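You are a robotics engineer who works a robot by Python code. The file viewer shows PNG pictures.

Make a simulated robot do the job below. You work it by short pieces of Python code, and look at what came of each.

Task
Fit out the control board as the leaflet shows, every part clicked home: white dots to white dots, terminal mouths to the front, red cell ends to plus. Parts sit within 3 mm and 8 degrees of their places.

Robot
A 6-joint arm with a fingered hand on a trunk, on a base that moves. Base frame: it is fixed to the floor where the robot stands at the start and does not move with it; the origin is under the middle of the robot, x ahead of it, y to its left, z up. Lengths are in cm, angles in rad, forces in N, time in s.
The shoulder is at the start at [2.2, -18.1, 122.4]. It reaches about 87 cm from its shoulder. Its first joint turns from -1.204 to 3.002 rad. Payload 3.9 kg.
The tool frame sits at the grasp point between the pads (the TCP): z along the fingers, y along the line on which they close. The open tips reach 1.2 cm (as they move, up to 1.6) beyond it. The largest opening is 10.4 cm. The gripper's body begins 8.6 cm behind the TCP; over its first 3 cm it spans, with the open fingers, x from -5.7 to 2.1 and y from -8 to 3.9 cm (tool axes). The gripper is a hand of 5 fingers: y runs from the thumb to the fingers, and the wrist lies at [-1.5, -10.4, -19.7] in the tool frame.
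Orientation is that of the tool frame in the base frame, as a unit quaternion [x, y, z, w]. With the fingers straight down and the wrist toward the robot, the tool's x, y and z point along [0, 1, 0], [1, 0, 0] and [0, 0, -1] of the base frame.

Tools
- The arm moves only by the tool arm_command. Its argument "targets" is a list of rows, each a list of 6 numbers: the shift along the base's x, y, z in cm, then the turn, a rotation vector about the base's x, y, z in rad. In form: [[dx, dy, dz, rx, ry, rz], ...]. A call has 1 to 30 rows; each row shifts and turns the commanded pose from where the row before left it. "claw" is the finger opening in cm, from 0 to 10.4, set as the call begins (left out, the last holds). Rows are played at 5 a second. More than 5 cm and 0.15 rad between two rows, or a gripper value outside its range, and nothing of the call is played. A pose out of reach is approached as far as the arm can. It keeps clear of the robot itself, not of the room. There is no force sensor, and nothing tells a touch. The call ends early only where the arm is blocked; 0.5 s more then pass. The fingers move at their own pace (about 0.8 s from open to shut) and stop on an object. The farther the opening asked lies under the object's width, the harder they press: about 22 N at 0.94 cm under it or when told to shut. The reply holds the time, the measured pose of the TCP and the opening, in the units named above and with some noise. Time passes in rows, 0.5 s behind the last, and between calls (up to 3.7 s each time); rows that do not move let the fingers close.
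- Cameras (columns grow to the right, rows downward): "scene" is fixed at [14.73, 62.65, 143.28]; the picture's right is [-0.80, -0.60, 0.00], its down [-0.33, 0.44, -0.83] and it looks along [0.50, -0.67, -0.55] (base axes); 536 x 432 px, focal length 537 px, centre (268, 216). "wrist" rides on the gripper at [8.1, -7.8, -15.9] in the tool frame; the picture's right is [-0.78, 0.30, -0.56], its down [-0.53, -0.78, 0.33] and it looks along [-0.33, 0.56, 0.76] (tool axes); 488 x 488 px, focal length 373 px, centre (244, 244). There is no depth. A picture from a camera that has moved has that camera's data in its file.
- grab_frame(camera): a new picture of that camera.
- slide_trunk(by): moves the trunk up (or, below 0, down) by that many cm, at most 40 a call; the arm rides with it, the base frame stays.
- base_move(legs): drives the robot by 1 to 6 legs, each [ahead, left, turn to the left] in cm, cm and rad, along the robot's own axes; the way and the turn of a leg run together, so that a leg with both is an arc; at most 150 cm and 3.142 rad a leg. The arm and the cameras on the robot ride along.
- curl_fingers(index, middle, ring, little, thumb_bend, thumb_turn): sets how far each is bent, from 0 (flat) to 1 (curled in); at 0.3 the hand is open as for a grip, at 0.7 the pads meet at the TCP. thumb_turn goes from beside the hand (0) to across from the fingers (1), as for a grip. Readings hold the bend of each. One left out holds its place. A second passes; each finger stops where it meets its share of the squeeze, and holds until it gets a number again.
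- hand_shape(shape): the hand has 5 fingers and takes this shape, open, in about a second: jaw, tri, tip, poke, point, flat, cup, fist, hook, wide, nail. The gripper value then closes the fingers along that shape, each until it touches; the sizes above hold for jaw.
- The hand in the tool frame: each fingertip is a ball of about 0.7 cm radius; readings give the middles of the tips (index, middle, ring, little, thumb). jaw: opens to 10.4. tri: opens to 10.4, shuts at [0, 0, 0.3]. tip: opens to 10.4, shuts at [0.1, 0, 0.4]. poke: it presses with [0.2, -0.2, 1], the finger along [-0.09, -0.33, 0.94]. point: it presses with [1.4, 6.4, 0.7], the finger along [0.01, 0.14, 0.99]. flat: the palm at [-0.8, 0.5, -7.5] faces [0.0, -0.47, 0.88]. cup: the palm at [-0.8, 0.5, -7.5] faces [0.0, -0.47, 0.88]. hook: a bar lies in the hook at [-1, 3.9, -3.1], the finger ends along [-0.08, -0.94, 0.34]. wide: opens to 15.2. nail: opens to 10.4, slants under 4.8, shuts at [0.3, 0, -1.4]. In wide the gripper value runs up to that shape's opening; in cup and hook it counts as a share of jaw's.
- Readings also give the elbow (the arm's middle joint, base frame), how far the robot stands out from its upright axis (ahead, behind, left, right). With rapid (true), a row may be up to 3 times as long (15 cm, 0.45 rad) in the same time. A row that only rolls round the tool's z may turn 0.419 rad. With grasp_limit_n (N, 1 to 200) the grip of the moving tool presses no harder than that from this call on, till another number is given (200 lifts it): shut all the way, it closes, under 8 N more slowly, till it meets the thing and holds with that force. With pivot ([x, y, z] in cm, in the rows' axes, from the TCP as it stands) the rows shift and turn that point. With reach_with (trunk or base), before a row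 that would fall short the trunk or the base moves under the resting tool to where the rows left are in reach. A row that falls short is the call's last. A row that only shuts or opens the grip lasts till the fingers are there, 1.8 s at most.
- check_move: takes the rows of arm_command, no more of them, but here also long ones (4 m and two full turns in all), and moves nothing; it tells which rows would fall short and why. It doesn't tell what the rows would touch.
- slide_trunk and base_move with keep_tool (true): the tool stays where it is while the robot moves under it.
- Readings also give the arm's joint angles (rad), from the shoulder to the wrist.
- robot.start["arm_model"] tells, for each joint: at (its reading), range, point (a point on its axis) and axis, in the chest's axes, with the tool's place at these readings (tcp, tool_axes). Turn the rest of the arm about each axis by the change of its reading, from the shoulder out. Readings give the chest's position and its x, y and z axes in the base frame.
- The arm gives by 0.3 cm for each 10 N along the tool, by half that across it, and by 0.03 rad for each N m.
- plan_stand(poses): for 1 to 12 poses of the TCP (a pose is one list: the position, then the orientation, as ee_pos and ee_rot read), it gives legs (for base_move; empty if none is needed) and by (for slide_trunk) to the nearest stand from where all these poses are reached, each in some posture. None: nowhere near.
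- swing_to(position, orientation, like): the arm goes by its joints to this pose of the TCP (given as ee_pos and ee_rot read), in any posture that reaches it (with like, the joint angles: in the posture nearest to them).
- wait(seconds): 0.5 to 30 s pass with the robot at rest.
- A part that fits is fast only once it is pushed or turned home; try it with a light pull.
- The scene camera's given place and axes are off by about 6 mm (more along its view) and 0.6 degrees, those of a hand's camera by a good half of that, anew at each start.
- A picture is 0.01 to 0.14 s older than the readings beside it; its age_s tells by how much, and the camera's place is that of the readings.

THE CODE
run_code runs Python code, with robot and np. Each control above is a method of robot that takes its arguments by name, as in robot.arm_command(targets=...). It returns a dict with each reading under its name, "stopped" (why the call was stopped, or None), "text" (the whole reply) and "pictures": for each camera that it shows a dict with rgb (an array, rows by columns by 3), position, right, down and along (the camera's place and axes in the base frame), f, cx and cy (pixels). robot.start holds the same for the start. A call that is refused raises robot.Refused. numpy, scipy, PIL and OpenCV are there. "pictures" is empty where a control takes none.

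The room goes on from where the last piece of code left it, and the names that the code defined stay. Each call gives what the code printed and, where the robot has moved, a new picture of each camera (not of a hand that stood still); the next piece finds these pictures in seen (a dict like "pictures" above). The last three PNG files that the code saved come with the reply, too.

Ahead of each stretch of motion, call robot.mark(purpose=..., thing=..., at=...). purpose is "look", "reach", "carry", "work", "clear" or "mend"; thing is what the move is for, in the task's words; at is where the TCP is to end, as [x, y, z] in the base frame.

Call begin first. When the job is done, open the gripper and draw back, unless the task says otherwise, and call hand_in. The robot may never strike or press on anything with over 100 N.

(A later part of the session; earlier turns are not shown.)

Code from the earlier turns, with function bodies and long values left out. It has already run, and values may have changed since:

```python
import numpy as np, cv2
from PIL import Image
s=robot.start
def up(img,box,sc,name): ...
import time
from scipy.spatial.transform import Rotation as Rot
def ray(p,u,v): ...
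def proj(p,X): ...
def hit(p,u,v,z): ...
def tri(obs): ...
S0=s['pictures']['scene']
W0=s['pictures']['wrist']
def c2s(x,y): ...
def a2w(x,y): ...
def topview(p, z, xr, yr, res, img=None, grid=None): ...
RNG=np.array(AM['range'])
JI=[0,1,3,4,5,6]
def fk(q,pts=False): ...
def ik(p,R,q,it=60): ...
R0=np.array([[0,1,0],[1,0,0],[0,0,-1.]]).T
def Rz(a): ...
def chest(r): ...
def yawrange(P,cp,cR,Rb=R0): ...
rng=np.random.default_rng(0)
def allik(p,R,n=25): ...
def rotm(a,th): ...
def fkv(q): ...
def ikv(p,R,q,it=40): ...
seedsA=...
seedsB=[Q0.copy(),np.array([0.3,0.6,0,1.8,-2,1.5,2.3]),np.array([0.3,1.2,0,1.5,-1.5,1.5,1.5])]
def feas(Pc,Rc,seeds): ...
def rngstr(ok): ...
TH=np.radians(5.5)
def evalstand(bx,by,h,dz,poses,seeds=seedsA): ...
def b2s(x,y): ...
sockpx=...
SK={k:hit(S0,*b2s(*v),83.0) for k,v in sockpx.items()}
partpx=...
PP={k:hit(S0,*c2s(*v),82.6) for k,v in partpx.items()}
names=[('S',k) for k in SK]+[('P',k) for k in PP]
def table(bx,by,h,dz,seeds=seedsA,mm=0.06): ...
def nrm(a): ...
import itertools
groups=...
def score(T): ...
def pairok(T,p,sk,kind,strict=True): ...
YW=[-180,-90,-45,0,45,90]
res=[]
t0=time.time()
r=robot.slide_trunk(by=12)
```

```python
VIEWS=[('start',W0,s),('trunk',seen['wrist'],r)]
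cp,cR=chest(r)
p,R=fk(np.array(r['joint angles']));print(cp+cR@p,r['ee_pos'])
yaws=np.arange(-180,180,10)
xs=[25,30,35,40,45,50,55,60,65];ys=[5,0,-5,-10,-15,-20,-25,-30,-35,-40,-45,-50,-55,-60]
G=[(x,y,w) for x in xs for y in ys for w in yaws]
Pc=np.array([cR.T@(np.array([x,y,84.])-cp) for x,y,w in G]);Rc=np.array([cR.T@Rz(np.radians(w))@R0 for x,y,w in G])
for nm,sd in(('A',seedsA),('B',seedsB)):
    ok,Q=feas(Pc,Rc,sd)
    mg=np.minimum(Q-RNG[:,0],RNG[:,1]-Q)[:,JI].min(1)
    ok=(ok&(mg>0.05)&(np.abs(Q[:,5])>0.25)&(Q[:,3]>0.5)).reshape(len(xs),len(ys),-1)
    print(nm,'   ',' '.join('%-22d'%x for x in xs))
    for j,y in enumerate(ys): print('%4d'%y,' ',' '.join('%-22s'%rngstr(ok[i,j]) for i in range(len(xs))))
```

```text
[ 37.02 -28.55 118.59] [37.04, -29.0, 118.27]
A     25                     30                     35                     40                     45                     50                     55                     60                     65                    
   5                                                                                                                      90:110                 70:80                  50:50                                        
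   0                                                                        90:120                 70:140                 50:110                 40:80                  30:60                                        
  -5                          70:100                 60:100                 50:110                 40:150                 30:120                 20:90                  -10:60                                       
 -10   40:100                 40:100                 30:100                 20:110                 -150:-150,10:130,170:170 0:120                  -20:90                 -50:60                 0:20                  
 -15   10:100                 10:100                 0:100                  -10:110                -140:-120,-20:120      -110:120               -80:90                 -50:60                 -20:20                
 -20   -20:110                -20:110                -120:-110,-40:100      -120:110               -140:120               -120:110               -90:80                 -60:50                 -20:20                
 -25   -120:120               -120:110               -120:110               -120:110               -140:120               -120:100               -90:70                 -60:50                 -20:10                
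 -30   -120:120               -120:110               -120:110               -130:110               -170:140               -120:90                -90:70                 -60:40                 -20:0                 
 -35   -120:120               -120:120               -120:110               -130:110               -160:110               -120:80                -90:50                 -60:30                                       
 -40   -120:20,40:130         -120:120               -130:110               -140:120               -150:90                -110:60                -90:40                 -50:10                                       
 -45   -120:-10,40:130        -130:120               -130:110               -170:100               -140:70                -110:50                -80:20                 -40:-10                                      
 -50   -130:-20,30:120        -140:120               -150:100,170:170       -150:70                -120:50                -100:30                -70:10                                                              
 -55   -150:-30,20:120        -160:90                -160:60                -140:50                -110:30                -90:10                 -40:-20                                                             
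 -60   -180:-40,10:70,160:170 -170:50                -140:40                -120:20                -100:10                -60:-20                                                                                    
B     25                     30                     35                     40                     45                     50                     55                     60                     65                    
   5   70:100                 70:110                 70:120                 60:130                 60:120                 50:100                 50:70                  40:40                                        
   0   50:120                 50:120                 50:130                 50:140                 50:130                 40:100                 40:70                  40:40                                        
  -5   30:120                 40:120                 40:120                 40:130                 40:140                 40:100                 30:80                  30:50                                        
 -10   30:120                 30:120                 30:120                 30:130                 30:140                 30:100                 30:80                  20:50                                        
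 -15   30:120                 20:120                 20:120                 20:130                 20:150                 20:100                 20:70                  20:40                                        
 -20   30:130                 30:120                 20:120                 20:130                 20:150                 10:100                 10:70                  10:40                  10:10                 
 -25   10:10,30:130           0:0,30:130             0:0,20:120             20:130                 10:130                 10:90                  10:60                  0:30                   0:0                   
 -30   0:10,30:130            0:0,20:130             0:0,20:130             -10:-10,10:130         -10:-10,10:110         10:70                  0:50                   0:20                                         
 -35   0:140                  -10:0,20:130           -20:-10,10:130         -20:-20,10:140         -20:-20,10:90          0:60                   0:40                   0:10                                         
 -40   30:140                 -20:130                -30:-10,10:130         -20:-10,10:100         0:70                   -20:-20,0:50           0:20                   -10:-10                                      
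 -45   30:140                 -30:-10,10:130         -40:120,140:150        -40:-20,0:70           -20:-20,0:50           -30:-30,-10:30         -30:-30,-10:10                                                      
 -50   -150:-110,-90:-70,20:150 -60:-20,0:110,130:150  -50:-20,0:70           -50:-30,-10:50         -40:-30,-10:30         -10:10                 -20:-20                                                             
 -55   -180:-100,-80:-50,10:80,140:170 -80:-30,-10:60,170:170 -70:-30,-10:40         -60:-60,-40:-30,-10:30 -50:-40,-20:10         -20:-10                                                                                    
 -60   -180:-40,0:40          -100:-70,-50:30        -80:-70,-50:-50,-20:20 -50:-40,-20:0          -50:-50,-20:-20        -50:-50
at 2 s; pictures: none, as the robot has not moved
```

```python
def evalstand(bx,by,h,dz,poses,seeds=seedsA):
    Rb=Rz(h)
    C=Rb@cR;c=np.array([bx,by,0])+Rb@(cp+[0.09,-0.2,dz])
    Pc=np.array([C.T@(np.array(p[:3])-c) for p in poses]);Rc=np.array([C.T@Rz(TH+np.radians(p[3]))@R0 for p in poses])
    ok,Q=feas(Pc,Rc,seeds)
    mg=np.minimum(Q-RNG[:,0],RNG[:,1]-Q)[:,JI].min(1)
    ok=ok&(np.abs(Q[:,5])>0.25)&(Q[:,3]>0.5)
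    return ok,Q,mg
res=[];t0=time.time()
for dz in(0,-4):
 for bx in(18,20.5,23):
  for by in(22,26,30,34,38,42):
   for h in(0,8,16,24,32):
    T=table(bx,by,h,dz,seedsA[:2],0.05);sc_=score(T);res.append((sc_[0],bx,by,h,dz,sc_[1]))
res.sort(reverse=True)
for r_ in res[:30]:print(r_)
print(time.time()-t0)
```

```text
(16, 18, 34, 16, 0, ['fB', 'tA', 'kr', 'cB'])
(16, 18, 30, 16, 0, ['rA', 'tA', 'kr', 'cB'])
(15, 23, 38, 8, 0, ['dA', 'rA', 'tA', 'kr', 'cB'])
(15, 20.5, 38, 8, -4, ['dA', 'rA', 'tA', 'kr', 'cB'])
(15, 20.5, 34, 8, 0, ['rA', 'rB', 'tA', 'kr', 'cB'])
(15, 18, 34, 8, -4, ['rA', 'rB', 'tA', 'kr', 'cB'])
(15, 18, 26, 16, 0, ['dA', 'rA', 'rB', 'kr', 'cB'])
(14, 23, 38, 8, -4, ['dD', 'rB', 'fB', 'tA', 'kr', 'cB'])
(14, 23, 38, 0, -4, ['dA', 'rA', 'rB', 'tA', 'kr', 'cB'])
(14, 23, 34, 8, 0, ['dA', 'rA', 'rB', 'tA', 'kr', 'cB'])
(14, 23, 30, 8, 0, ['dA', 'dB', 'rA', 'rB', 'fA', 'cB'])
(14, 20.5, 34, 16, 0, ['rB', 'fB', 'buzz', 'tA', 'kr', 'cB'])
(14, 20.5, 34, 16, -4, ['dB', 'dD', 'rB', 'fB', 'buzz', 'cB'])
(14, 20.5, 34, 8, -4, ['dA', 'rA', 'rB', 'tA', 'kr', 'cB'])
(14, 20.5, 30, 16, 0, ['rA', 'rB', 'fB', 'buzz', 'kr', 'cB'])
(14, 20.5, 26, 16, 0, ['dA', 'rA', 'rB', 'fA', 'buzz', 'cB'])
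(14, 18, 30, 16, -4, ['rA', 'rB', 'fB', 'buzz', 'kr', 'cB'])
(14, 18, 26, 24, 0, ['dB', 'rB', 'fA', 'fB', 'buzz', 'cB'])
(14, 18, 26, 16, -4, ['dA', 'rA', 'rB', 'fB', 'buzz', 'cB'])
(14, 18, 22, 16, 0, ['dA', 'dB', 'rA', 'rB', 'fA', 'cB'])
(13, 23, 42, 8, 0, ['dA', 'fA', 'buzz', 'disp', 'tA', 'kr', 'cB'])
(13, 23, 42, 0, -4, ['dA', 'rA', 'fA', 'disp', 'tA', 'kr', 'cB'])
(13, 23, 38, 16, 0, ['dB', 'dD', 'rB', 'fB', 'tA', 'kr', 'cB'])
(13, 23, 34, 16, 0, ['dB', 'dD', 'rB', 'fB', 'buzz', 'tA', 'cB'])
(13, 23, 34, 8, -4, ['dA', 'rA', 'rB', 'fB', 'buzz', 'kr', 'cB'])
(13, 23, 30, 16, 0, ['dB', 'rA', 'rB', 'fA', 'fB', 'buzz', 'cB'])
(13, 20.5, 38, 8, 0, ['dA', 'rA', 'fA', 'disp', 'tA', 'kr', 'cB'])
(13, 20.5, 30, 8, 0, ['dA', 'rA', 'rB', 'fA', 'tA', 'kr', 'cB'])
(13, 20.5, 30, 8, -4, ['dA', 'dB', 'rA', 'rB', 'fA', 'kr', 'cB'])
(13, 20.5, 26, 16, -4, ['dB', 'rA', 'rB', 'fA', 'fB', 'buzz', 'cB'])
34.2313756942749
at 2 s; pictures: none, as the robot has not moved
```

```python
for st in[(18,32,15),(19,33,13)]:
    print(st)
    T=table(*st,0,seedsA,0.03)
    poses=[((SK if a=='S' else PP)[k][0],(SK if a=='S' else PP)[k][1],83.5,0) for a,k in names]
    ok,Q,mg=evalstand(st[0],st[1],np.radians(st[2]),0,poses)
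    for n,o,q in zip(names,ok,Q): print(n,o,q[JI],sorted(T[n]))
```

```text
(18, 32, 15)
('S', 'd1') True [ 0.12 -0.3   1.5  -0.43 -0.99  0.22] [0, 45, 90]
('S', 'd2') True [ 0.1  -0.21  1.56 -0.32 -1.02  0.2 ] [-90, -45, 0, 45, 90]
('S', 'd3') True [ 0.08 -0.11  1.6  -0.22 -1.05  0.19] [-90, -45, 0, 45, 90]
('S', 'd4') True [ 0.06  0.    1.63 -0.11 -1.06  0.19] [-90, -45, 0, 45, 90]
('S', 'proc') True [ 0.03  0.18  1.64  0.05 -1.04  0.21] [-90, -45, 0, 45, 90]
('S', 'radio') True [-0.    0.34  1.63  0.21 -0.99  0.22] [-90, -45, 0, 45, 90]
('S', 'r1') True [-0.   -0.36  1.63 -0.46 -0.99  0.17] [45, 90]
('S', 'r2') True [-0.02 -0.26  1.69 -0.35 -1.03  0.16] [0, 45, 90]
('S', 'f1') True [-0.04 -0.15  1.73 -0.24 -1.06  0.16] [-90, -45, 0, 45, 90]
('S', 'f2') True [-0.06 -0.02  1.76 -0.13 -1.07  0.18] [-90, -45, 0, 45, 90]
('S', 'disp') True [-0.09  0.18  1.78  0.04 -1.05  0.23] [-90, -45, 0, 45, 90]
('S', 'buzz') True [-0.14  0.36  1.77  0.19 -0.99  0.28] [-90, -45, 0, 45, 90]
('S', 't1') True [-0.22  0.18  1.9   0.02 -1.04  0.26] [-90, -45, 0, 45, 90]
('S', 't2') True [-0.27  0.36  1.88  0.15 -0.98  0.33] [-90, -45, 0, 45, 90]
('S', 'kr') False [0. 0. 0. 0. 0. 0.] [45, 90]
('S', 'ky') True [-0.13 -0.3   1.8  -0.37 -1.02  0.11] [0, 45, 90]
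('S', 'kw') True [-0.15 -0.17  1.84 -0.25 -1.05  0.14] [-90, 0, 45, 90]
('S', 'kb') True [-0.17 -0.03  1.87 -0.14 -1.07  0.18] [-90, -45, 0, 45, 90]
('S', 'c1') True [ 0.22 -0.11  1.43 -0.23 -1.01  0.21] [-90, -45, 0, 45, 90]
('S', 'c2') True [ 0.17  0.15  1.49  0.05 -1.02  0.18] [-90, -45, 0, 45, 90]
('P', 'dA') True [ 0.27  0.84  0.83  1.17 -0.75 -0.56] [-90, -45, 0]
('P', 'dB') True [-0.17  0.93  1.3   1.05 -0.61 -0.1 ] [-90, -45, 0, 45]
('P', 'dC') True [-0.42  1.05  1.42  1.09 -0.44  0.04] [-90, -45, 45]
('P', 'dD') True [-0.4   0.71  1.8   0.38 -0.75  0.47] [-90, -45, 0, 45, 90]
('P', 'radio') True [ 0.13  0.82  1.08  1.01 -0.73 -0.29] [-90, -45, 0]
('P', 'proc') True [-0.11  0.72  1.51  0.62 -0.77  0.17] [-90, -45, 0, 45]
('P', 'rA') True [ 0.09  0.77  1.19  0.87 -0.75 -0.14] [-90, -45, 0]
('P', 'rB') True [-0.42  0.94  1.6   0.71 -0.54  0.34] [-90, -45, 0, 45, 90]
('P', 'fA') True [ 0.07  0.93  0.96  1.31 -0.69 -0.52] [-90, -45, 0]
('P', 'fB') True [-0.42  1.01  1.5   0.91 -0.47  0.19] [-90, -45, 0, 45]
('P', 'buzz') True [-0.27  1.06  1.2   1.42 -0.51 -0.36] [-90, -45, 0]
('P', 'disp') True [ 0.36  0.7   0.91  0.87 -0.78 -0.35] [-45, 0]
('P', 'tA') False [0. 0. 0. 0. 0. 0.] []
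('P', 'tB') True [-0.18  0.66  1.64  0.48 -0.82  0.29] [-90, -45, 0, 45, 90]
('P', 'kr') False [0. 0. 0. 0. 0. 0.] []
('P', 'ky') True [ 0.38  0.53  1.02  0.58 -0.83 -0.14] [-45, 0]
('P', 'kw') True [-0.37  0.81  1.69  0.53 -0.68  0.4 ] [-90, -45, 0, 45, 90]
('P', 'kb') True [-0.28  0.92  1.47  0.86 -0.59  0.14] [-90, -45, 0, 45]
('P', 'cA') True [ 0.16  0.57  1.3   0.55 -0.86  0.02] [-90, -45, 0, 45]
('P', 'cB') True [ 0.52  0.6   0.76  0.75 -0.78 -0.38] [-45, 0]
(19, 33, 13)
('S', 'd1') True [ 0.1  -0.32  1.53 -0.43 -0.99  0.17] [0, 45, 90]
('S', 'd2') True [ 0.08 -0.23  1.58 -0.32 -1.02  0.15] [-90, 0, 45, 90]
('S', 'd3') True [ 0.07 -0.12  1.62 -0.21 -1.05  0.14] [-90, -45, 0, 45, 90]
('S', 'd4') True [ 0.05 -0.01  1.65 -0.1  -1.06  0.15] [-90, -45, 0, 45, 90]
('S', 'proc') True [ 0.03  0.16  1.66  0.06 -1.05  0.17] [-90, -45, 0, 45, 90]
('S', 'radio') True [-0.    0.33  1.64  0.22 -1.    0.18] [-90, -45, 0, 45, 90]
('S', 'r1') True [-0.03 -0.38  1.66 -0.46 -0.98  0.12] [45, 90]
('S', 'r2') True [-0.04 -0.28  1.71 -0.34 -1.03  0.11] [0, 45, 90]
('S', 'f1') True [-0.05 -0.16  1.75 -0.23 -1.06  0.12] [-90, -45, 0, 45, 90]
('S', 'f2') True [-0.07 -0.04  1.78 -0.12 -1.07  0.14] [-90, -45, 0, 45, 90]
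('S', 'disp') True [-0.1   0.17  1.79  0.05 -1.05  0.19] [-90, -45, 0, 45, 90]
('S', 'buzz') True [-0.14  0.36  1.78  0.21 -0.99  0.24] [-90, -45, 0, 45, 90]
('S', 't1') True [-0.23  0.17  1.91  0.04 -1.04  0.22] [-90, -45, 0, 45, 90]
('S', 't2') True [-0.27  0.36  1.89  0.17 -0.98  0.29] [-90, -45, 0, 45, 90]
('S', 'kr') False [0. 0. 0. 0. 0. 0.] [45, 90]
('S', 'ky') True [-0.15 -0.32  1.82 -0.35 -1.02  0.06] [0, 45, 90]
('S', 'kw') True [-0.16 -0.18  1.86 -0.24 -1.05  0.09] [0, 45, 90]
('S', 'kb') True [-0.18 -0.04  1.89 -0.12 -1.07  0.13] [-90, -45, 0, 45, 90]
('S', 'c1') True [ 0.2  -0.13  1.45 -0.23 -1.01  0.17] [-90, -45, 0, 45, 90]
('S', 'c2') True [ 0.16  0.14  1.51  0.05 -1.03  0.14] [-90, -45, 0, 45, 90]
('P', 'dA') True [ 0.32  0.82  0.79  1.16 -0.77 -0.61] [-90, -45, 0]
('P', 'dB') True [-0.13  0.91  1.29  1.06 -0.64 -0.16] [-90, -45, 0]
('P', 'dC') True [-0.37  1.03  1.41  1.13 -0.48 -0.05] [-90, -45, 0, 45]
('P', 'dD') True [-0.38  0.7   1.81  0.41 -0.76  0.41] [-90, -45, 0, 45, 90]
('P', 'radio') True [ 0.16  0.8   1.06  1.02 -0.75 -0.34] [-90, -45, 0]
('P', 'proc') True [-0.09  0.71  1.5   0.64 -0.78  0.12] [-90, -45, 0, 45]
('P', 'rA') True [ 0.12  0.76  1.18  0.88 -0.77 -0.19] [-90, -45, 0]
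('P', 'rB') True [-0.39  0.93  1.59  0.75 -0.56  0.27] [-90, -45, 0, 45, 90]
('P', 'fA') True [ 0.13  0.91  0.92  1.3  -0.73 -0.58] [-90, -45, 0]
('P', 'fB') True [-0.38  0.99  1.49  0.95 -0.51  0.1 ] [-90, -45, 0, 45]
('P', 'buzz') True [-0.21  1.04  1.17  1.42 -0.56 -0.42] [-90, -45, 0]
('P', 'disp') True [ 0.38  0.68  0.89  0.87 -0.8  -0.39] [-45, 0]
('P', 'tA') False [0. 0. 0. 0. 0. 0.] []
('P', 'tB') True [-0.17  0.65  1.64  0.5  -0.83  0.24] [-90, -45, 0, 45, 90]
('P', 'kr') False [0. 0. 0. 0. 0. 0.] []
('P', 'ky') True [ 0.39  0.52  1.03  0.58 -0.84 -0.17] [-45, 0]
('P', 'kw') True [-0.35  0.79  1.69  0.56 -0.69  0.34] [-90, -45, 0, 45, 90]
('P', 'kb') True [-0.25  0.9   1.46  0.89 -0.61  0.07] [-90, -45, 0, 45]
('P', 'cA') True [ 0.18  0.56  1.3   0.56 -0.87 -0.02] [-90, -45, 0, 45]
('P', 'cB') True [ 0.54  0.59  0.75  0.75 -0.79 -0.41] [-45, 0]
at 2 s; pictures: none, as the robot has not moved
```

```python
r=robot.base_move(legs=[[22.4,30.4,0.248]])
print(r['text'])
```

```text
time_s: 7.9
ee_pos: [46.26, -15.52, 118.41]
ee_rot: [0.676, 0.737, 0.0, -0.002]
width: 10.35
shape: jaw
bend: [0.3, 0.3, 0.3, 0.3, 0.3, 0.97]
fingertips: [[0.59, 5.85, 0.34], [-1.14, 5.91, 0.42], [-2.81, 5.86, 0.02], [-4.28, 5.71, -1.9], [-0.08, -5.91, 0.23]]
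joint angles: [0.337, 1.349, 0.0, 2.217, -1.932, 1.454, -2.512]
elbow: [17.4, -39.28, 128.83]
trunk travel left (down, up): [-44.9, 0.8]
robot x, y, heading: [6.84, 10.26, 0.077]
stands out: [44.8, 32.5, 28.4, 58.4]
chest position: [4.0, 9.45, 134.5]
chest axes: [[0.9966, 0.0829, -0.0005], [-0.0828, 0.9966, 0.0037], [0.0008, -0.0036, 1.0]]
stopped in leg 1: the robot was blocked (the scanner: something stands in the base's way); the commanded pose is now the measured one
at 8 s; pictures: scene, wrist
```

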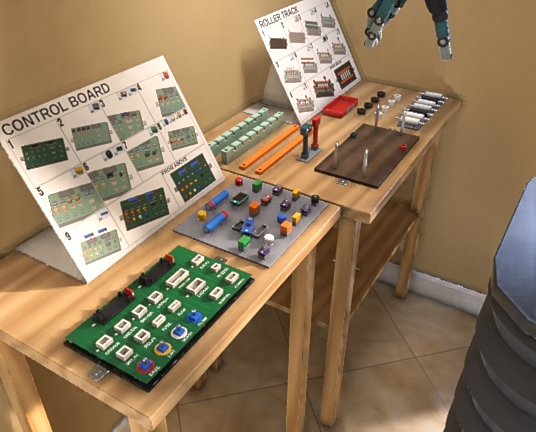

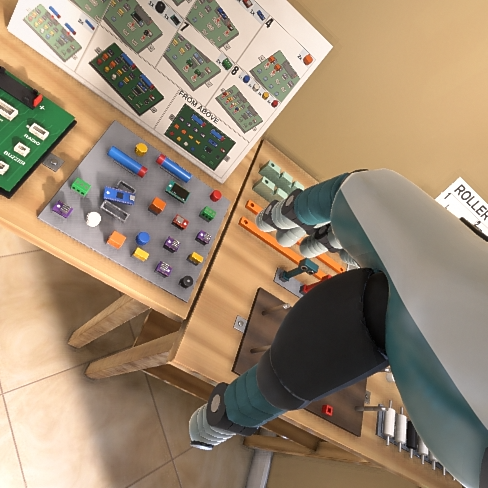

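```python
VIEWS.append(('base1',seen['wrist'],r))
def quat(R): return [float(x) for x in Rot.from_matrix(R).as_quat()]
def P7(p,w): return [float(x) for x in p]+quat(Rz(TH+np.radians(w))@R0)
for ps in([P7(SK['d1'],0)],[P7(SK['d1'],0),P7(PP['dD'],0)],[P7(SK['d4'],0),P7(PP['dA'],0)],[P7(SK['r1'],0),P7(PP['rB'],0)],[P7(SK['d1'],90),P7(PP['dD'],90)]):
    try:
        x=robot.plan_stand(poses=ps);print(x['text'])
    except Exception as e: print(e)
cp1,cR1=chest(r)
for P in([50,0,112],[50,10,110],[45,15,112],[52,15,105]):
  for w in(60,90,110,130):
    for nm,sd in(('A',seedsA),('B',seedsB)):
        ok,Q=feas(np.array([cR1.T@(np.array(P,float)-cp1)]),np.array([cR1.T@Rz(np.radians(w))@R0]),sd)
        if ok[0]:print(P,w,nm,Q[0][JI])
```

```text
legs: [[7.5, 0.0, 0.0], [0.0, 0.0, 0.524]]
by: -10.0
legs: [[7.5, 0.0, 0.0], [0.0, 0.0, 0.524]]
by: -10.0
legs: [[0.0, -7.5, 0.0], [0.0, 0.0, 0.262]]
by: -30.0
legs: [[7.5, 0.0, 0.0], [0.0, 0.0, 0.524]]
by: 0.0
legs: [[15.0, 15.0, 0.0]]
by: -20.0
[50, 0, 112] 60 B [ 0.5   0.41  1.93 -2.15  1.86  2.63]
[50, 10, 110] 60 B [ 0.47  0.01  1.96 -2.57  1.96  2.53]
[52, 15, 105] 60 B [ 0.41 -0.16  1.83 -2.77  1.82  2.38]
[52, 15, 105] 90 B [ 0.55 -0.11  1.57 -2.55  1.95  1.98]
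at 8 s; pictures: scene, wrist
```

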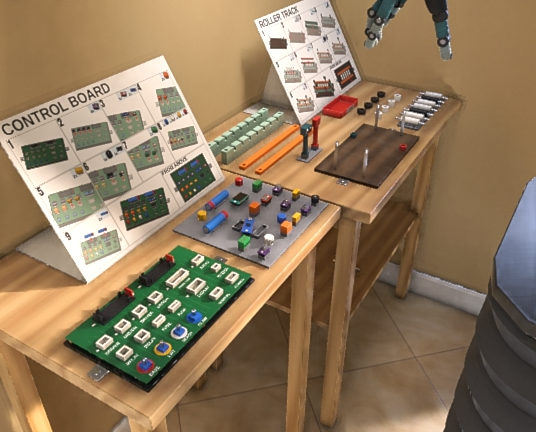

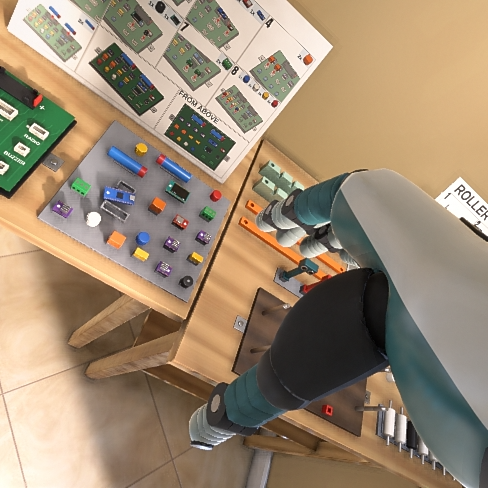

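```python
def poseR(r): return np.array(r['ee_pos']),Rot.from_quat(r['ee_rot']).as_matrix()
p_,R_=poseR(s)
CT=R_.T@(W0['position']-p_);CR=R_.T@np.c_[W0['right'],W0['down'],W0['along']]
print(CT,CR)
def camat(p,R): 
    M=R@CR
    return dict(position=p+R@CT,right=M[:,0],down=M[:,1],along=M[:,2],f=372.8,cx=244.,cy=244.)
F=np.array([[30,40,0],[15,48,0],[40,25,0],[30,60,0],[0,50,0],[56,35,0],[68,20,83.]])
for P in([50,0,100],[52,8,100],[55,-5,102]):
  for w in(70,90,110):
   for tl in(0,15,30):
    Rr=Rot.from_rotvec([np.radians(tl),0,0]).as_matrix()@Rz(np.radians(w))@R0
    ok,Q=feas(np.array([cR1.T@(np.array(P,float)-cp1)]),np.array([cR1.T@Rr]),seedsA)
    if ok[0]:print(P,w,tl,Q[0][JI],np.round(proj(camat(np.array(P,float),Rr),F)).astype(int).tolist())
```

```text
[  8.11  -7.83 -15.76] [[-0.78 -0.53 -0.33]
 [ 0.3  -0.78  0.56]
 [-0.56  0.33  0.76]]
[50, 0, 100] 70 0 [ 0.27  0.03  2.07  0.66 -1.94 -0.77] [[-20, 228], [-79, 186], [8, 287], [1, 167], [-154, 159], [78, 265], [287, 207]]
[50, 0, 100] 70 15 [ 0.18  0.3   2.05  1.11 -1.63 -0.66] [[-52, 333], [-115, 296], [-23, 394], [-29, 268], [-196, 277], [55, 360], [266, 254]]
[50, 0, 100] 70 30 [ 0.12  0.47  1.95  1.48 -1.36 -0.75] [[-94, 459], [-167, 424], [-61, 531], [-64, 379], [-264, 415], [31, 474], [253, 303]]
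[50, 0, 100] 90 15 [ 0.29  0.29  1.92  1.26 -1.8  -0.96] [[-19, 312], [-55, 263], [-18, 379], [23, 261], [-109, 228], [62, 370], [291, 309]]
[50, 0, 100] 90 30 [ 0.24  0.43  1.81  1.6  -1.58 -1.08] [[-104, 420], [-147, 365], [-108, 507], [-47, 354], [-214, 329], [-2, 480], [265, 355]]
[50, 0, 100] 110 30 [ 0.35  0.37  1.68  1.61 -1.84 -1.37] [[-96, 380], [-107, 316], [-137, 464], [-23, 335], [-143, 268], [-35, 475], [262, 413]]
[52, 8, 100] 70 0 [ 0.35 -0.29  1.92  0.31 -1.94 -0.92] [[-38, 253], [-100, 210], [-10, 316], [-15, 188], [-181, 184], [65, 289], [276, 261]]
[52, 8, 100] 70 15 [ 0.28 -0.06  1.96  0.78 -1.77 -0.75] [[-73, 363], [-142, 324], [-43, 430], [-46, 291], [-231, 307], [42, 389], [264, 304]]
[52, 8, 100] 70 30 [ 0.21  0.13  1.91  1.17 -1.51 -0.74] [[-122, 500], [-202, 463], [-88, 583], [-85, 408], [-311, 456], [17, 512], [258, 350]]
[52, 8, 100] 90 15 [ 0.37 -0.02  1.83  0.96 -1.89 -1.01] [[-48, 334], [-86, 281], [-50, 408], [1, 276], [-145, 244], [40, 394], [275, 356]]
[52, 8, 100] 90 30 [ 0.32  0.15  1.77  1.33 -1.67 -1.05] [[-145, 452], [-191, 390], [-155, 552], [-76, 374], [-267, 352], [-32, 516], [256, 402]]
[52, 8, 100] 110 30 [ 0.43  0.12  1.63  1.37 -1.88 -1.35] [[-141, 397], [-150, 326], [-195, 494], [-54, 345], [-189, 274], [-76, 502], [239, 456]]
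[55, -5, 102] 70 0 [ 0.41  0.24  1.9   0.87 -1.88 -0.74] [[-36, 210], [-95, 167], [-9, 268], [-14, 151], [-170, 139], [62, 248], [247, 171]]
[55, -5, 102] 70 15 [ 0.34  0.44  1.85  1.26 -1.61 -0.71] [[-69, 316], [-132, 279], [-41, 376], [-44, 254], [-213, 260], [37, 344], [224, 225]]
[55, -5, 102] 70 30 [ 0.29  0.56  1.73  1.61 -1.41 -0.83] [[-114, 441], [-186, 407], [-84, 511], [-82, 366], [-281, 397], [11, 458], [207, 280]]
[55, -5, 102] 90 15 [ 0.45  0.4   1.7   1.36 -1.81 -1.03] [[-27, 293], [-62, 245], [-27, 356], [16, 245], [-114, 211], [52, 349], [257, 271]]
[55, -5, 102] 90 30 [ 0.42  0.5   1.56  1.67 -1.66 -1.16] [[-113, 397], [-154, 344], [-118, 477], [-56, 337], [-219, 310], [-14, 456], [226, 320]]
[55, -5, 102] 110 30 [ 0.55  0.43  1.41  1.64 -1.92 -1.46] [[-93, 356], [-104, 296], [-131, 431], [-24, 317], [-138, 250], [-36, 445], [233, 366]]
at 8 s; pictures: none, as the robot has not moved
```

```python
F=np.array([[30,40,0],[15,48,0],[40,25,0],[30,65,0],[5,60,0],[56,35,0],[20,55,40]])
cands=[]
for k in range(6000):
    P=np.array([rng.uniform(40,60),rng.uniform(-15,20),rng.uniform(100,120)])
    Rr=Rot.from_rotvec([np.radians(rng.uniform(-20,50)),np.radians(rng.uniform(-10,50)),0]).as_matrix()@Rz(np.radians(rng.uniform(0,120)))@R0
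    c=camat(P,Rr);uv=proj(c,F)
    if ((F-c['position'])@c['along']>0).all() and (uv>15).all() and (uv[:,1]<470).all() and ((uv[:,0]<230)|((uv[:,1]<160)&(uv[:,0]<470))).all(): cands.append((P,Rr,uv))
print(len(cands))
Pc=np.array([cR1.T@(c[0]-cp1) for c in cands]);Rc=np.array([cR1.T@c[1] for c in cands])
for nm,sd in(('A',seedsA),('B',seedsB)):
    ok,Q=feas(Pc,Rc,sd);print(nm,ok.sum())
    idx=np.where(ok)[0];ang=np.array([Rot.from_matrix(cands[i][1]@(Rz(0.08)@R0).T).magnitude() for i in idx])
    for i in idx[np.argsort(ang)[:6]]:print(cands[i][0],Rot.from_matrix(cands[i][1]@R0.T).as_rotvec(),Q[i][JI],np.round(cands[i][2]).astype(int).tolist())
```

```text
691
A 104
[ 52.41   4.97 110.41] [0.63 0.29 0.11] [ 0.42 -0.01  2.13  0.62 -2.    0.61] [[154, 404], [109, 436], [208, 398], [95, 368], [62, 448], [206, 339], [22, 412]]
[ 54.89  10.13 109.17] [0.6  0.33 0.33] [ 0.53 -0.15  1.89  0.55 -1.98  0.35] [[156, 399], [106, 420], [210, 405], [107, 349], [60, 420], [220, 345], [30, 383]]
[ 52.36   5.59 101.04] [0.63 0.35 0.31] [ 0.32  0.02  1.91  0.71 -1.81  0.31] [[154, 381], [103, 404], [210, 387], [103, 332], [56, 404], [219, 325], [16, 359]]
[ 49.49 -10.26 119.26] [0.66 0.36 0.09] [ 0.4   1.01  2.16  1.6  -1.55  0.92] [[154, 357], [116, 384], [200, 350], [102, 327], [76, 394], [198, 300], [37, 356]]
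[ 53.86  12.63 103.45] [0.48 0.46 0.44] [ 0.54 -0.27  1.68  0.38 -1.99  0.12] [[152, 338], [101, 350], [205, 353], [109, 282], [56, 343], [223, 296], [27, 307]]
[ 50.07  -9.12 119.8 ] [0.56 0.45 0.32] [ 0.62  0.72  2.02  1.55 -1.95  0.74] [[152, 312], [111, 328], [197, 317], [111, 271], [73, 327], [207, 269], [45, 285]]
B 165
[ 54.43  13.53 109.25] [0.5  0.39 0.08] [ 0.57 -0.01  1.71 -2.68  1.92 -2.73] [[146, 368], [100, 398], [200, 362], [83, 331], [52, 409], [198, 305], [17, 387]]
[ 49.27  10.46 113.89] [0.6  0.3  0.13] [ 0.49  0.16  1.98 -2.38  1.91 -2.55] [[168, 395], [123, 425], [221, 389], [110, 358], [77, 435], [219, 332], [49, 400]]
[ 55.93  19.1  106.71] [0.59 0.32 0.16] [ 0.52 -0.12  1.61 -2.69  1.7  -2.83] [[171, 420], [122, 451], [229, 417], [110, 376], [72, 459], [229, 354], [40, 436]]
[ 43.14  10.49 111.03] [0.54 0.24 0.44] [ 0.32  0.18  2.11 -2.26  1.86 -2.83] [[148, 387], [95, 403], [201, 399], [104, 333], [47, 397], [217, 342], [38, 345]]
[ 52.41   4.97 110.41] [0.63 0.29 0.11] [ 0.44  0.36  1.83 -2.2   1.7  -2.63] [[154, 404], [109, 436], [208, 398], [95, 368], [62, 448], [206, 339], [22, 412]]
[ 49.97   8.13 109.72] [0.64 0.29 0.12] [ 0.38  0.26  1.92 -2.29  1.73 -2.61] [[166, 403], [120, 435], [220, 397], [107, 366], [73, 446], [218, 338], [38, 408]]
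at 8 s; pictures: none, as the robot has not moved
```

```python
Rl=Rot.from_rotvec([0.63,0.35,0.31]).as_matrix()@R0
Pl=np.array([52.4,5.6,103.])
q,e=ik(cR1.T@(Pl-cp1),cR1.T@Rl,[0.32,0.02,0,1.91,0.71,-1.81,0.31]);print(q,e)
robot.mark(purpose='look',thing='floor beside the base, and the control board',at=Pl.tolist())
r=robot.swing_to(position=Pl.tolist(),orientation=quat(Rl),like=[float(x) for x in q])
print(r['text'])
```

```text
[ 0.35  0.03  0.    1.94  0.73 -1.85  0.35] 5.76427465331299e-06
time_s: 16.8
ee_pos: [52.38, 5.71, 103.02]
ee_rot: [0.548, 0.759, 0.096, -0.337]
width: 10.37
shape: jaw
bend: [0.3, 0.3, 0.3, 0.3, 0.3, 0.97]
fingertips: [[0.59, 5.85, 0.34], [-1.14, 5.91, 0.42], [-2.81, 5.86, 0.02], [-4.28, 5.71, -1.9], [-0.08, -5.91, 0.23]]
joint angles: [0.349, 0.016, 0.0, 1.948, 0.719, -1.859, 0.353]
elbow: [23.49, -7.23, 104.68]
trunk travel left (down, up): [-44.9, 0.8]
robot x, y, heading: [6.84, 10.26, 0.077]
stands out: [53.6, 32.5, 28.4, 28.8]
chest position: [4.06, 9.72, 134.6]
chest axes: [[0.9966, 0.0829, -0.0013], [-0.0829, 0.9966, 0.0019], [0.0014, -0.0018, 1.0]]
at 17 s; pictures: scene, wrist
```

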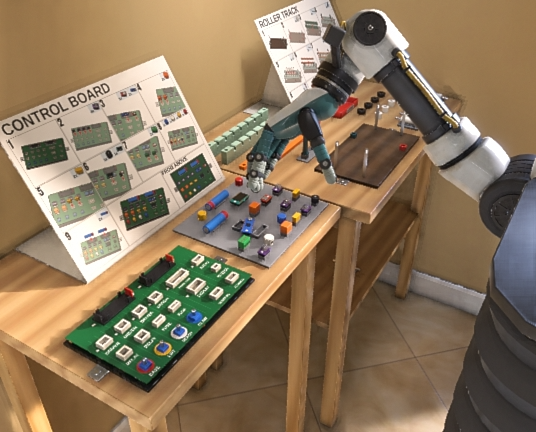

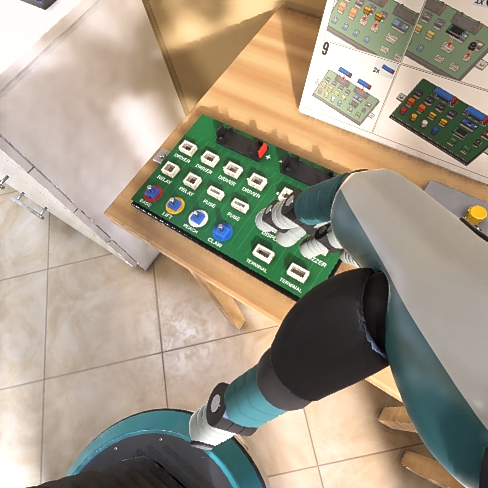

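```python
VIEWS.append(('lookleft',seen['wrist'],r))
Wl=seen['wrist']
Image.fromarray(topview(Wl,0,(-40,110),(-30,130),0.16,None,10)).save('a.png')
up(Wl['rgb'],(0,150,300,488),3,'b.png')
up(Wl['rgb'],(120,100,350,310),5,'c.png')
```

```text
at 17 s; pictures: a.png, b.png, c.png
```

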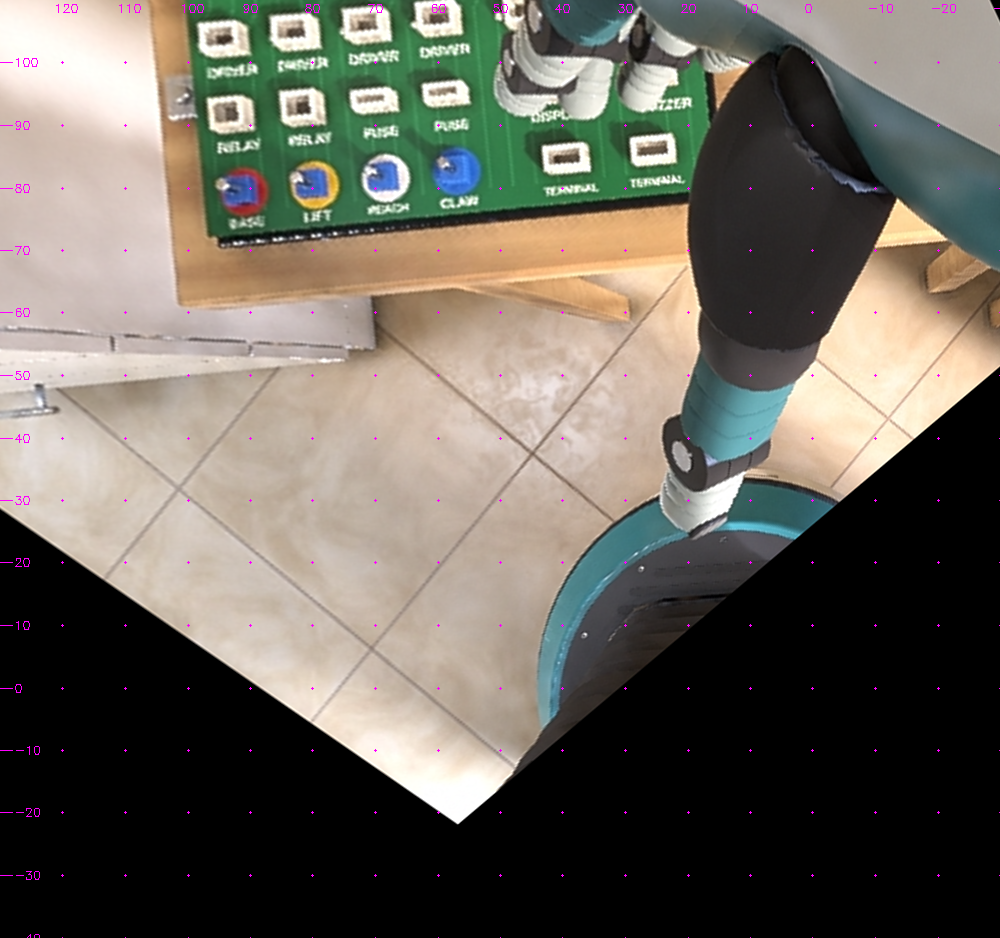

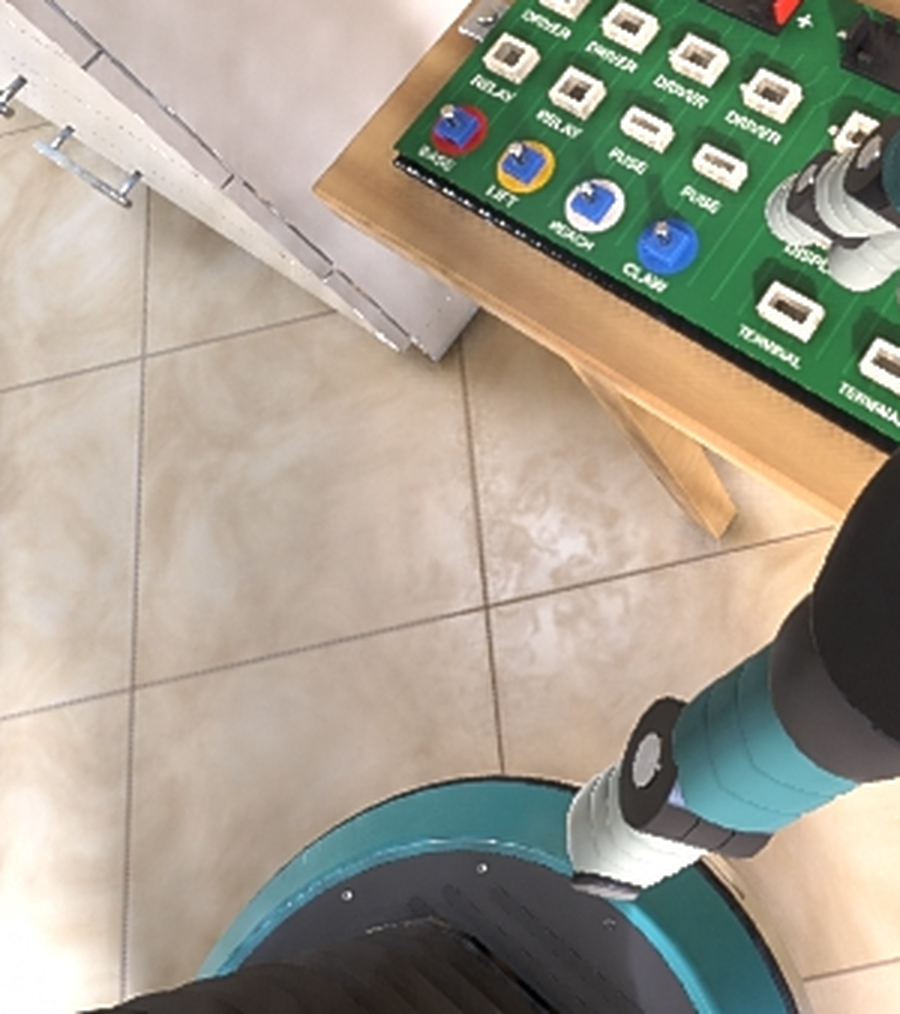

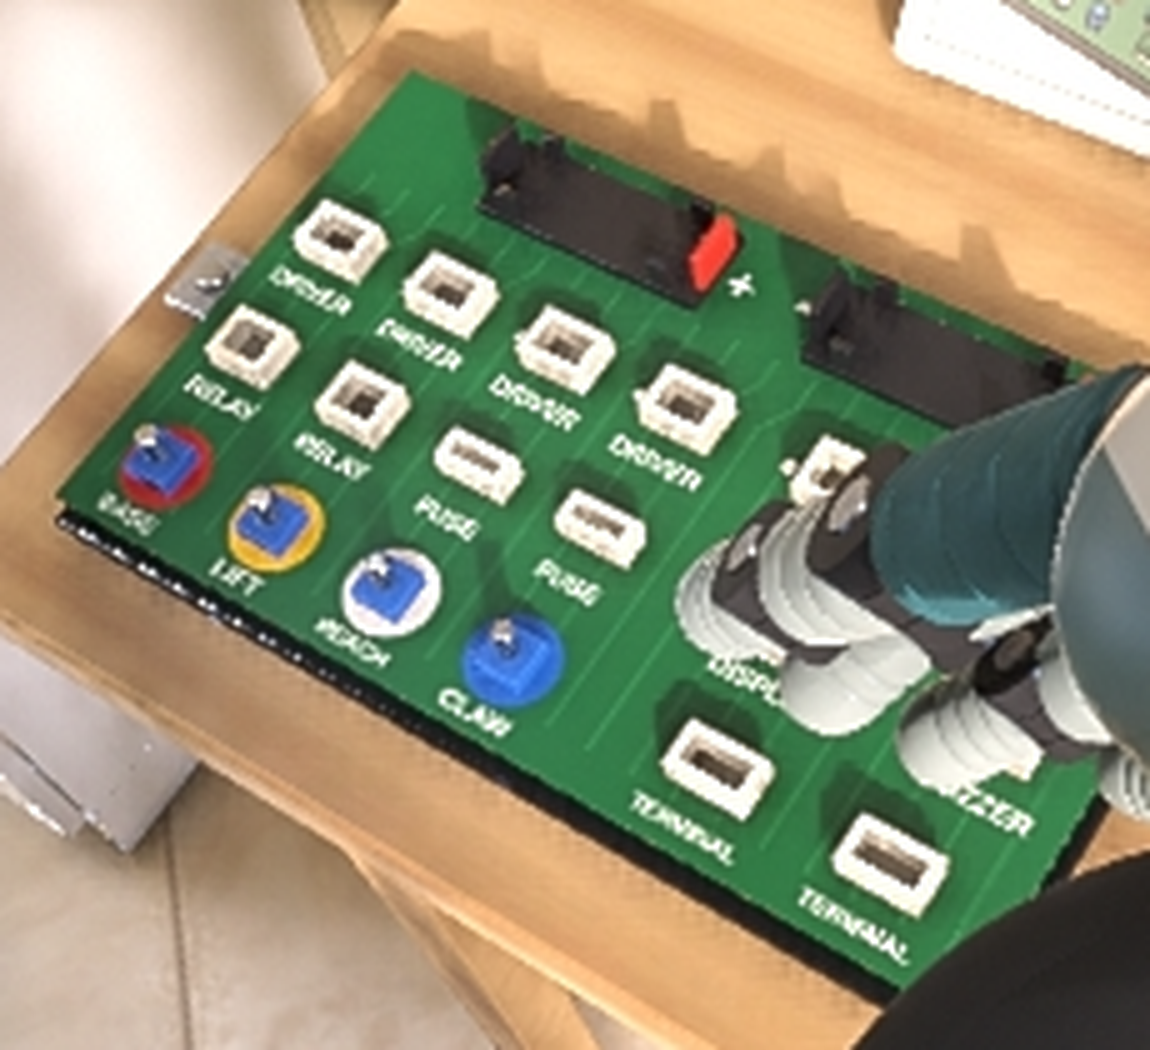

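```python
fr=[robot.grab_frame(camera='wrist')['pictures']['wrist'] for i in range(6)]
av=np.mean([f['rgb'].astype(float) for f in fr],0).astype(np.uint8)
up(av,(180,400,330,488),7,'a.png')
up(av,(0,380,200,488),5,'b.png')
for z in(0,20,30):
    print(z,[hit(Wl,u,v,z) for u,v in[(67,475),(100,435),(160,409),(240,440),(265,485),(245,443)]])
```

```text
0 [array([-5.99, 43.12,  0.  ]), array([ 7.68, 43.18,  0.  ]), array([24.87, 33.52, -0.  ]), array([34.15,  8.92,  0.  ]), array([30.03, -3.5 ,  0.  ]), array([34.48,  7.29,  0.  ])]
20 [array([ 3.29, 36.14, 20.  ]), array([14.7 , 36.19, 20.  ]), array([29.06, 28.12, 20.  ]), array([36.82,  7.56, 20.  ]), array([33.38, -2.81, 20.  ]), array([37.1 ,  6.21, 20.  ])]
30 [array([ 7.92, 32.65, 30.  ]), array([18.22, 32.69, 30.  ]), array([31.16, 25.42, 30.  ]), array([38.16,  6.89, 30.  ]), array([35.05, -2.47, 30.  ]), array([38.41,  5.67, 30.  ])]
at 17 s; pictures: a.png, b.png
```

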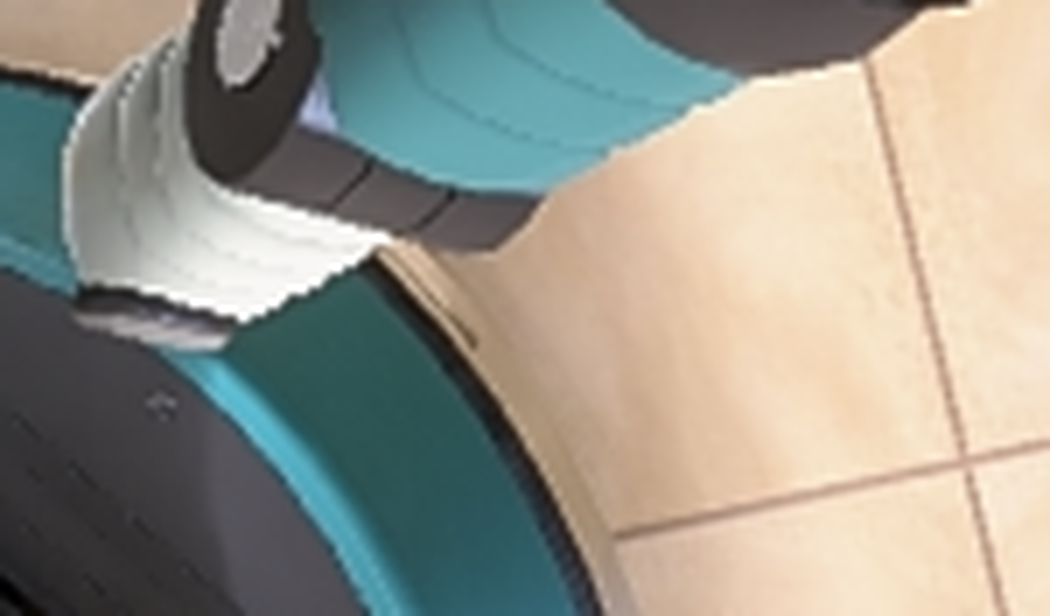

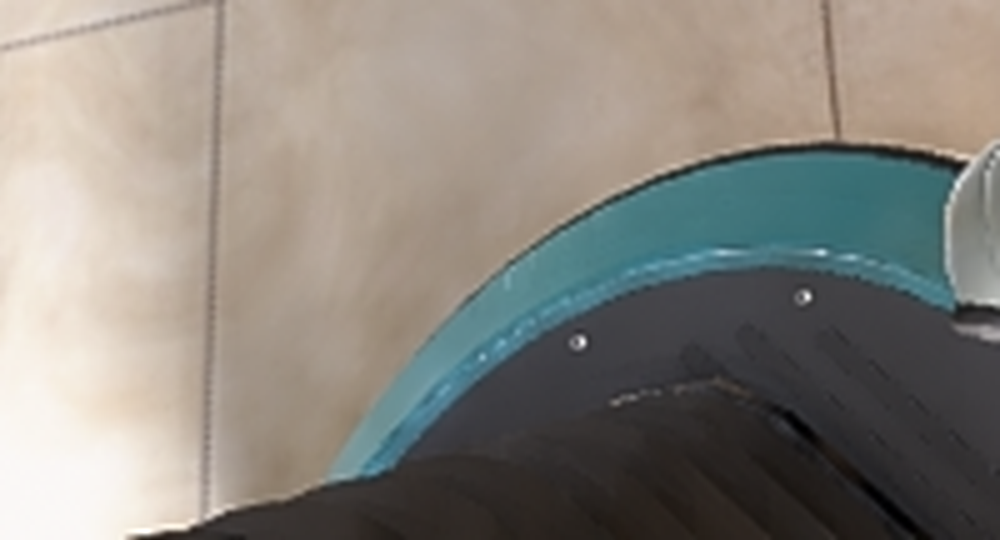

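```python
robot.mark(purpose='reach',thing='driver',at=[63,-1,90])
r=robot.base_move(legs=[[11.5,1.5,0.0],[3.2,20.0,0.168]])
print(r['text'])
```

```text
time_s: 19.1
ee_pos: [58.5, 7.05, 102.96]
ee_rot: [0.547, 0.76, 0.096, -0.337]
width: 10.37
shape: jaw
bend: [0.3, 0.3, 0.3, 0.3, 0.3, 0.97]
fingertips: [[0.59, 5.85, 0.34], [-1.14, 5.91, 0.42], [-2.81, 5.86, 0.02], [-4.28, 5.71, -1.9], [-0.08, -5.91, 0.23]]
joint angles: [0.349, 0.016, 0.0, 1.946, 0.719, -1.859, 0.353]
elbow: [29.87, -5.9, 104.67]
trunk travel left (down, up): [-44.9, 0.8]
robot x, y, heading: [12.76, 11.59, 0.083]
stands out: [53.7, 30.4, 28.5, 28.8]
chest position: [9.99, 10.94, 134.55]
chest axes: [[0.9964, 0.085, -0.0015], [-0.085, 0.9964, 0.0019], [0.0017, -0.0018, 1.0]]
stopped in leg 1: the robot was blocked; the commanded pose is now the measured one
at 19 s; pictures: scene, wrist
```

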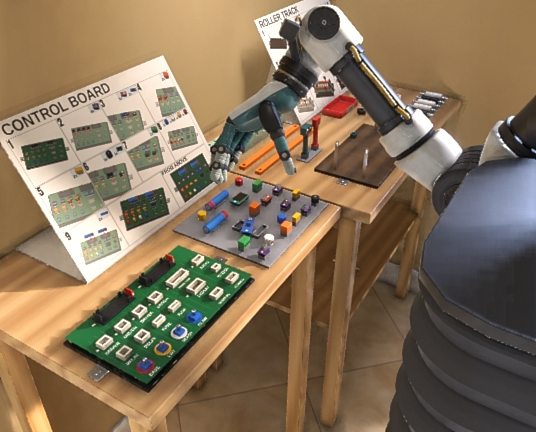

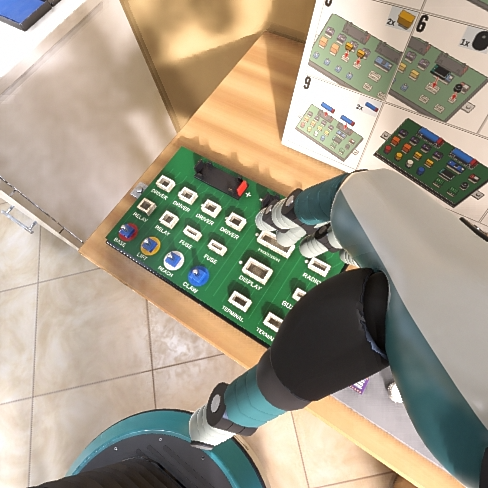

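```python
VIEWS.append(('lookleft2',seen['wrist'],r))
Wl2=seen['wrist']
fr=[robot.grab_frame(camera='wrist')['pictures']['wrist'] for i in range(6)]
av2=np.mean([f['rgb'].astype(float) for f in fr],0).astype(np.uint8)
up(av2,(180,400,330,488),7,'a.png')
Image.fromarray(topview(Wl2,0,(-30,90),(-30,110),0.14,av2,10)).save('b.png')
up(seen['scene']['rgb'],(250,80,536,432),3,'c.png')
```

```text
at 19 s; pictures: a.png, b.png, c.png
```

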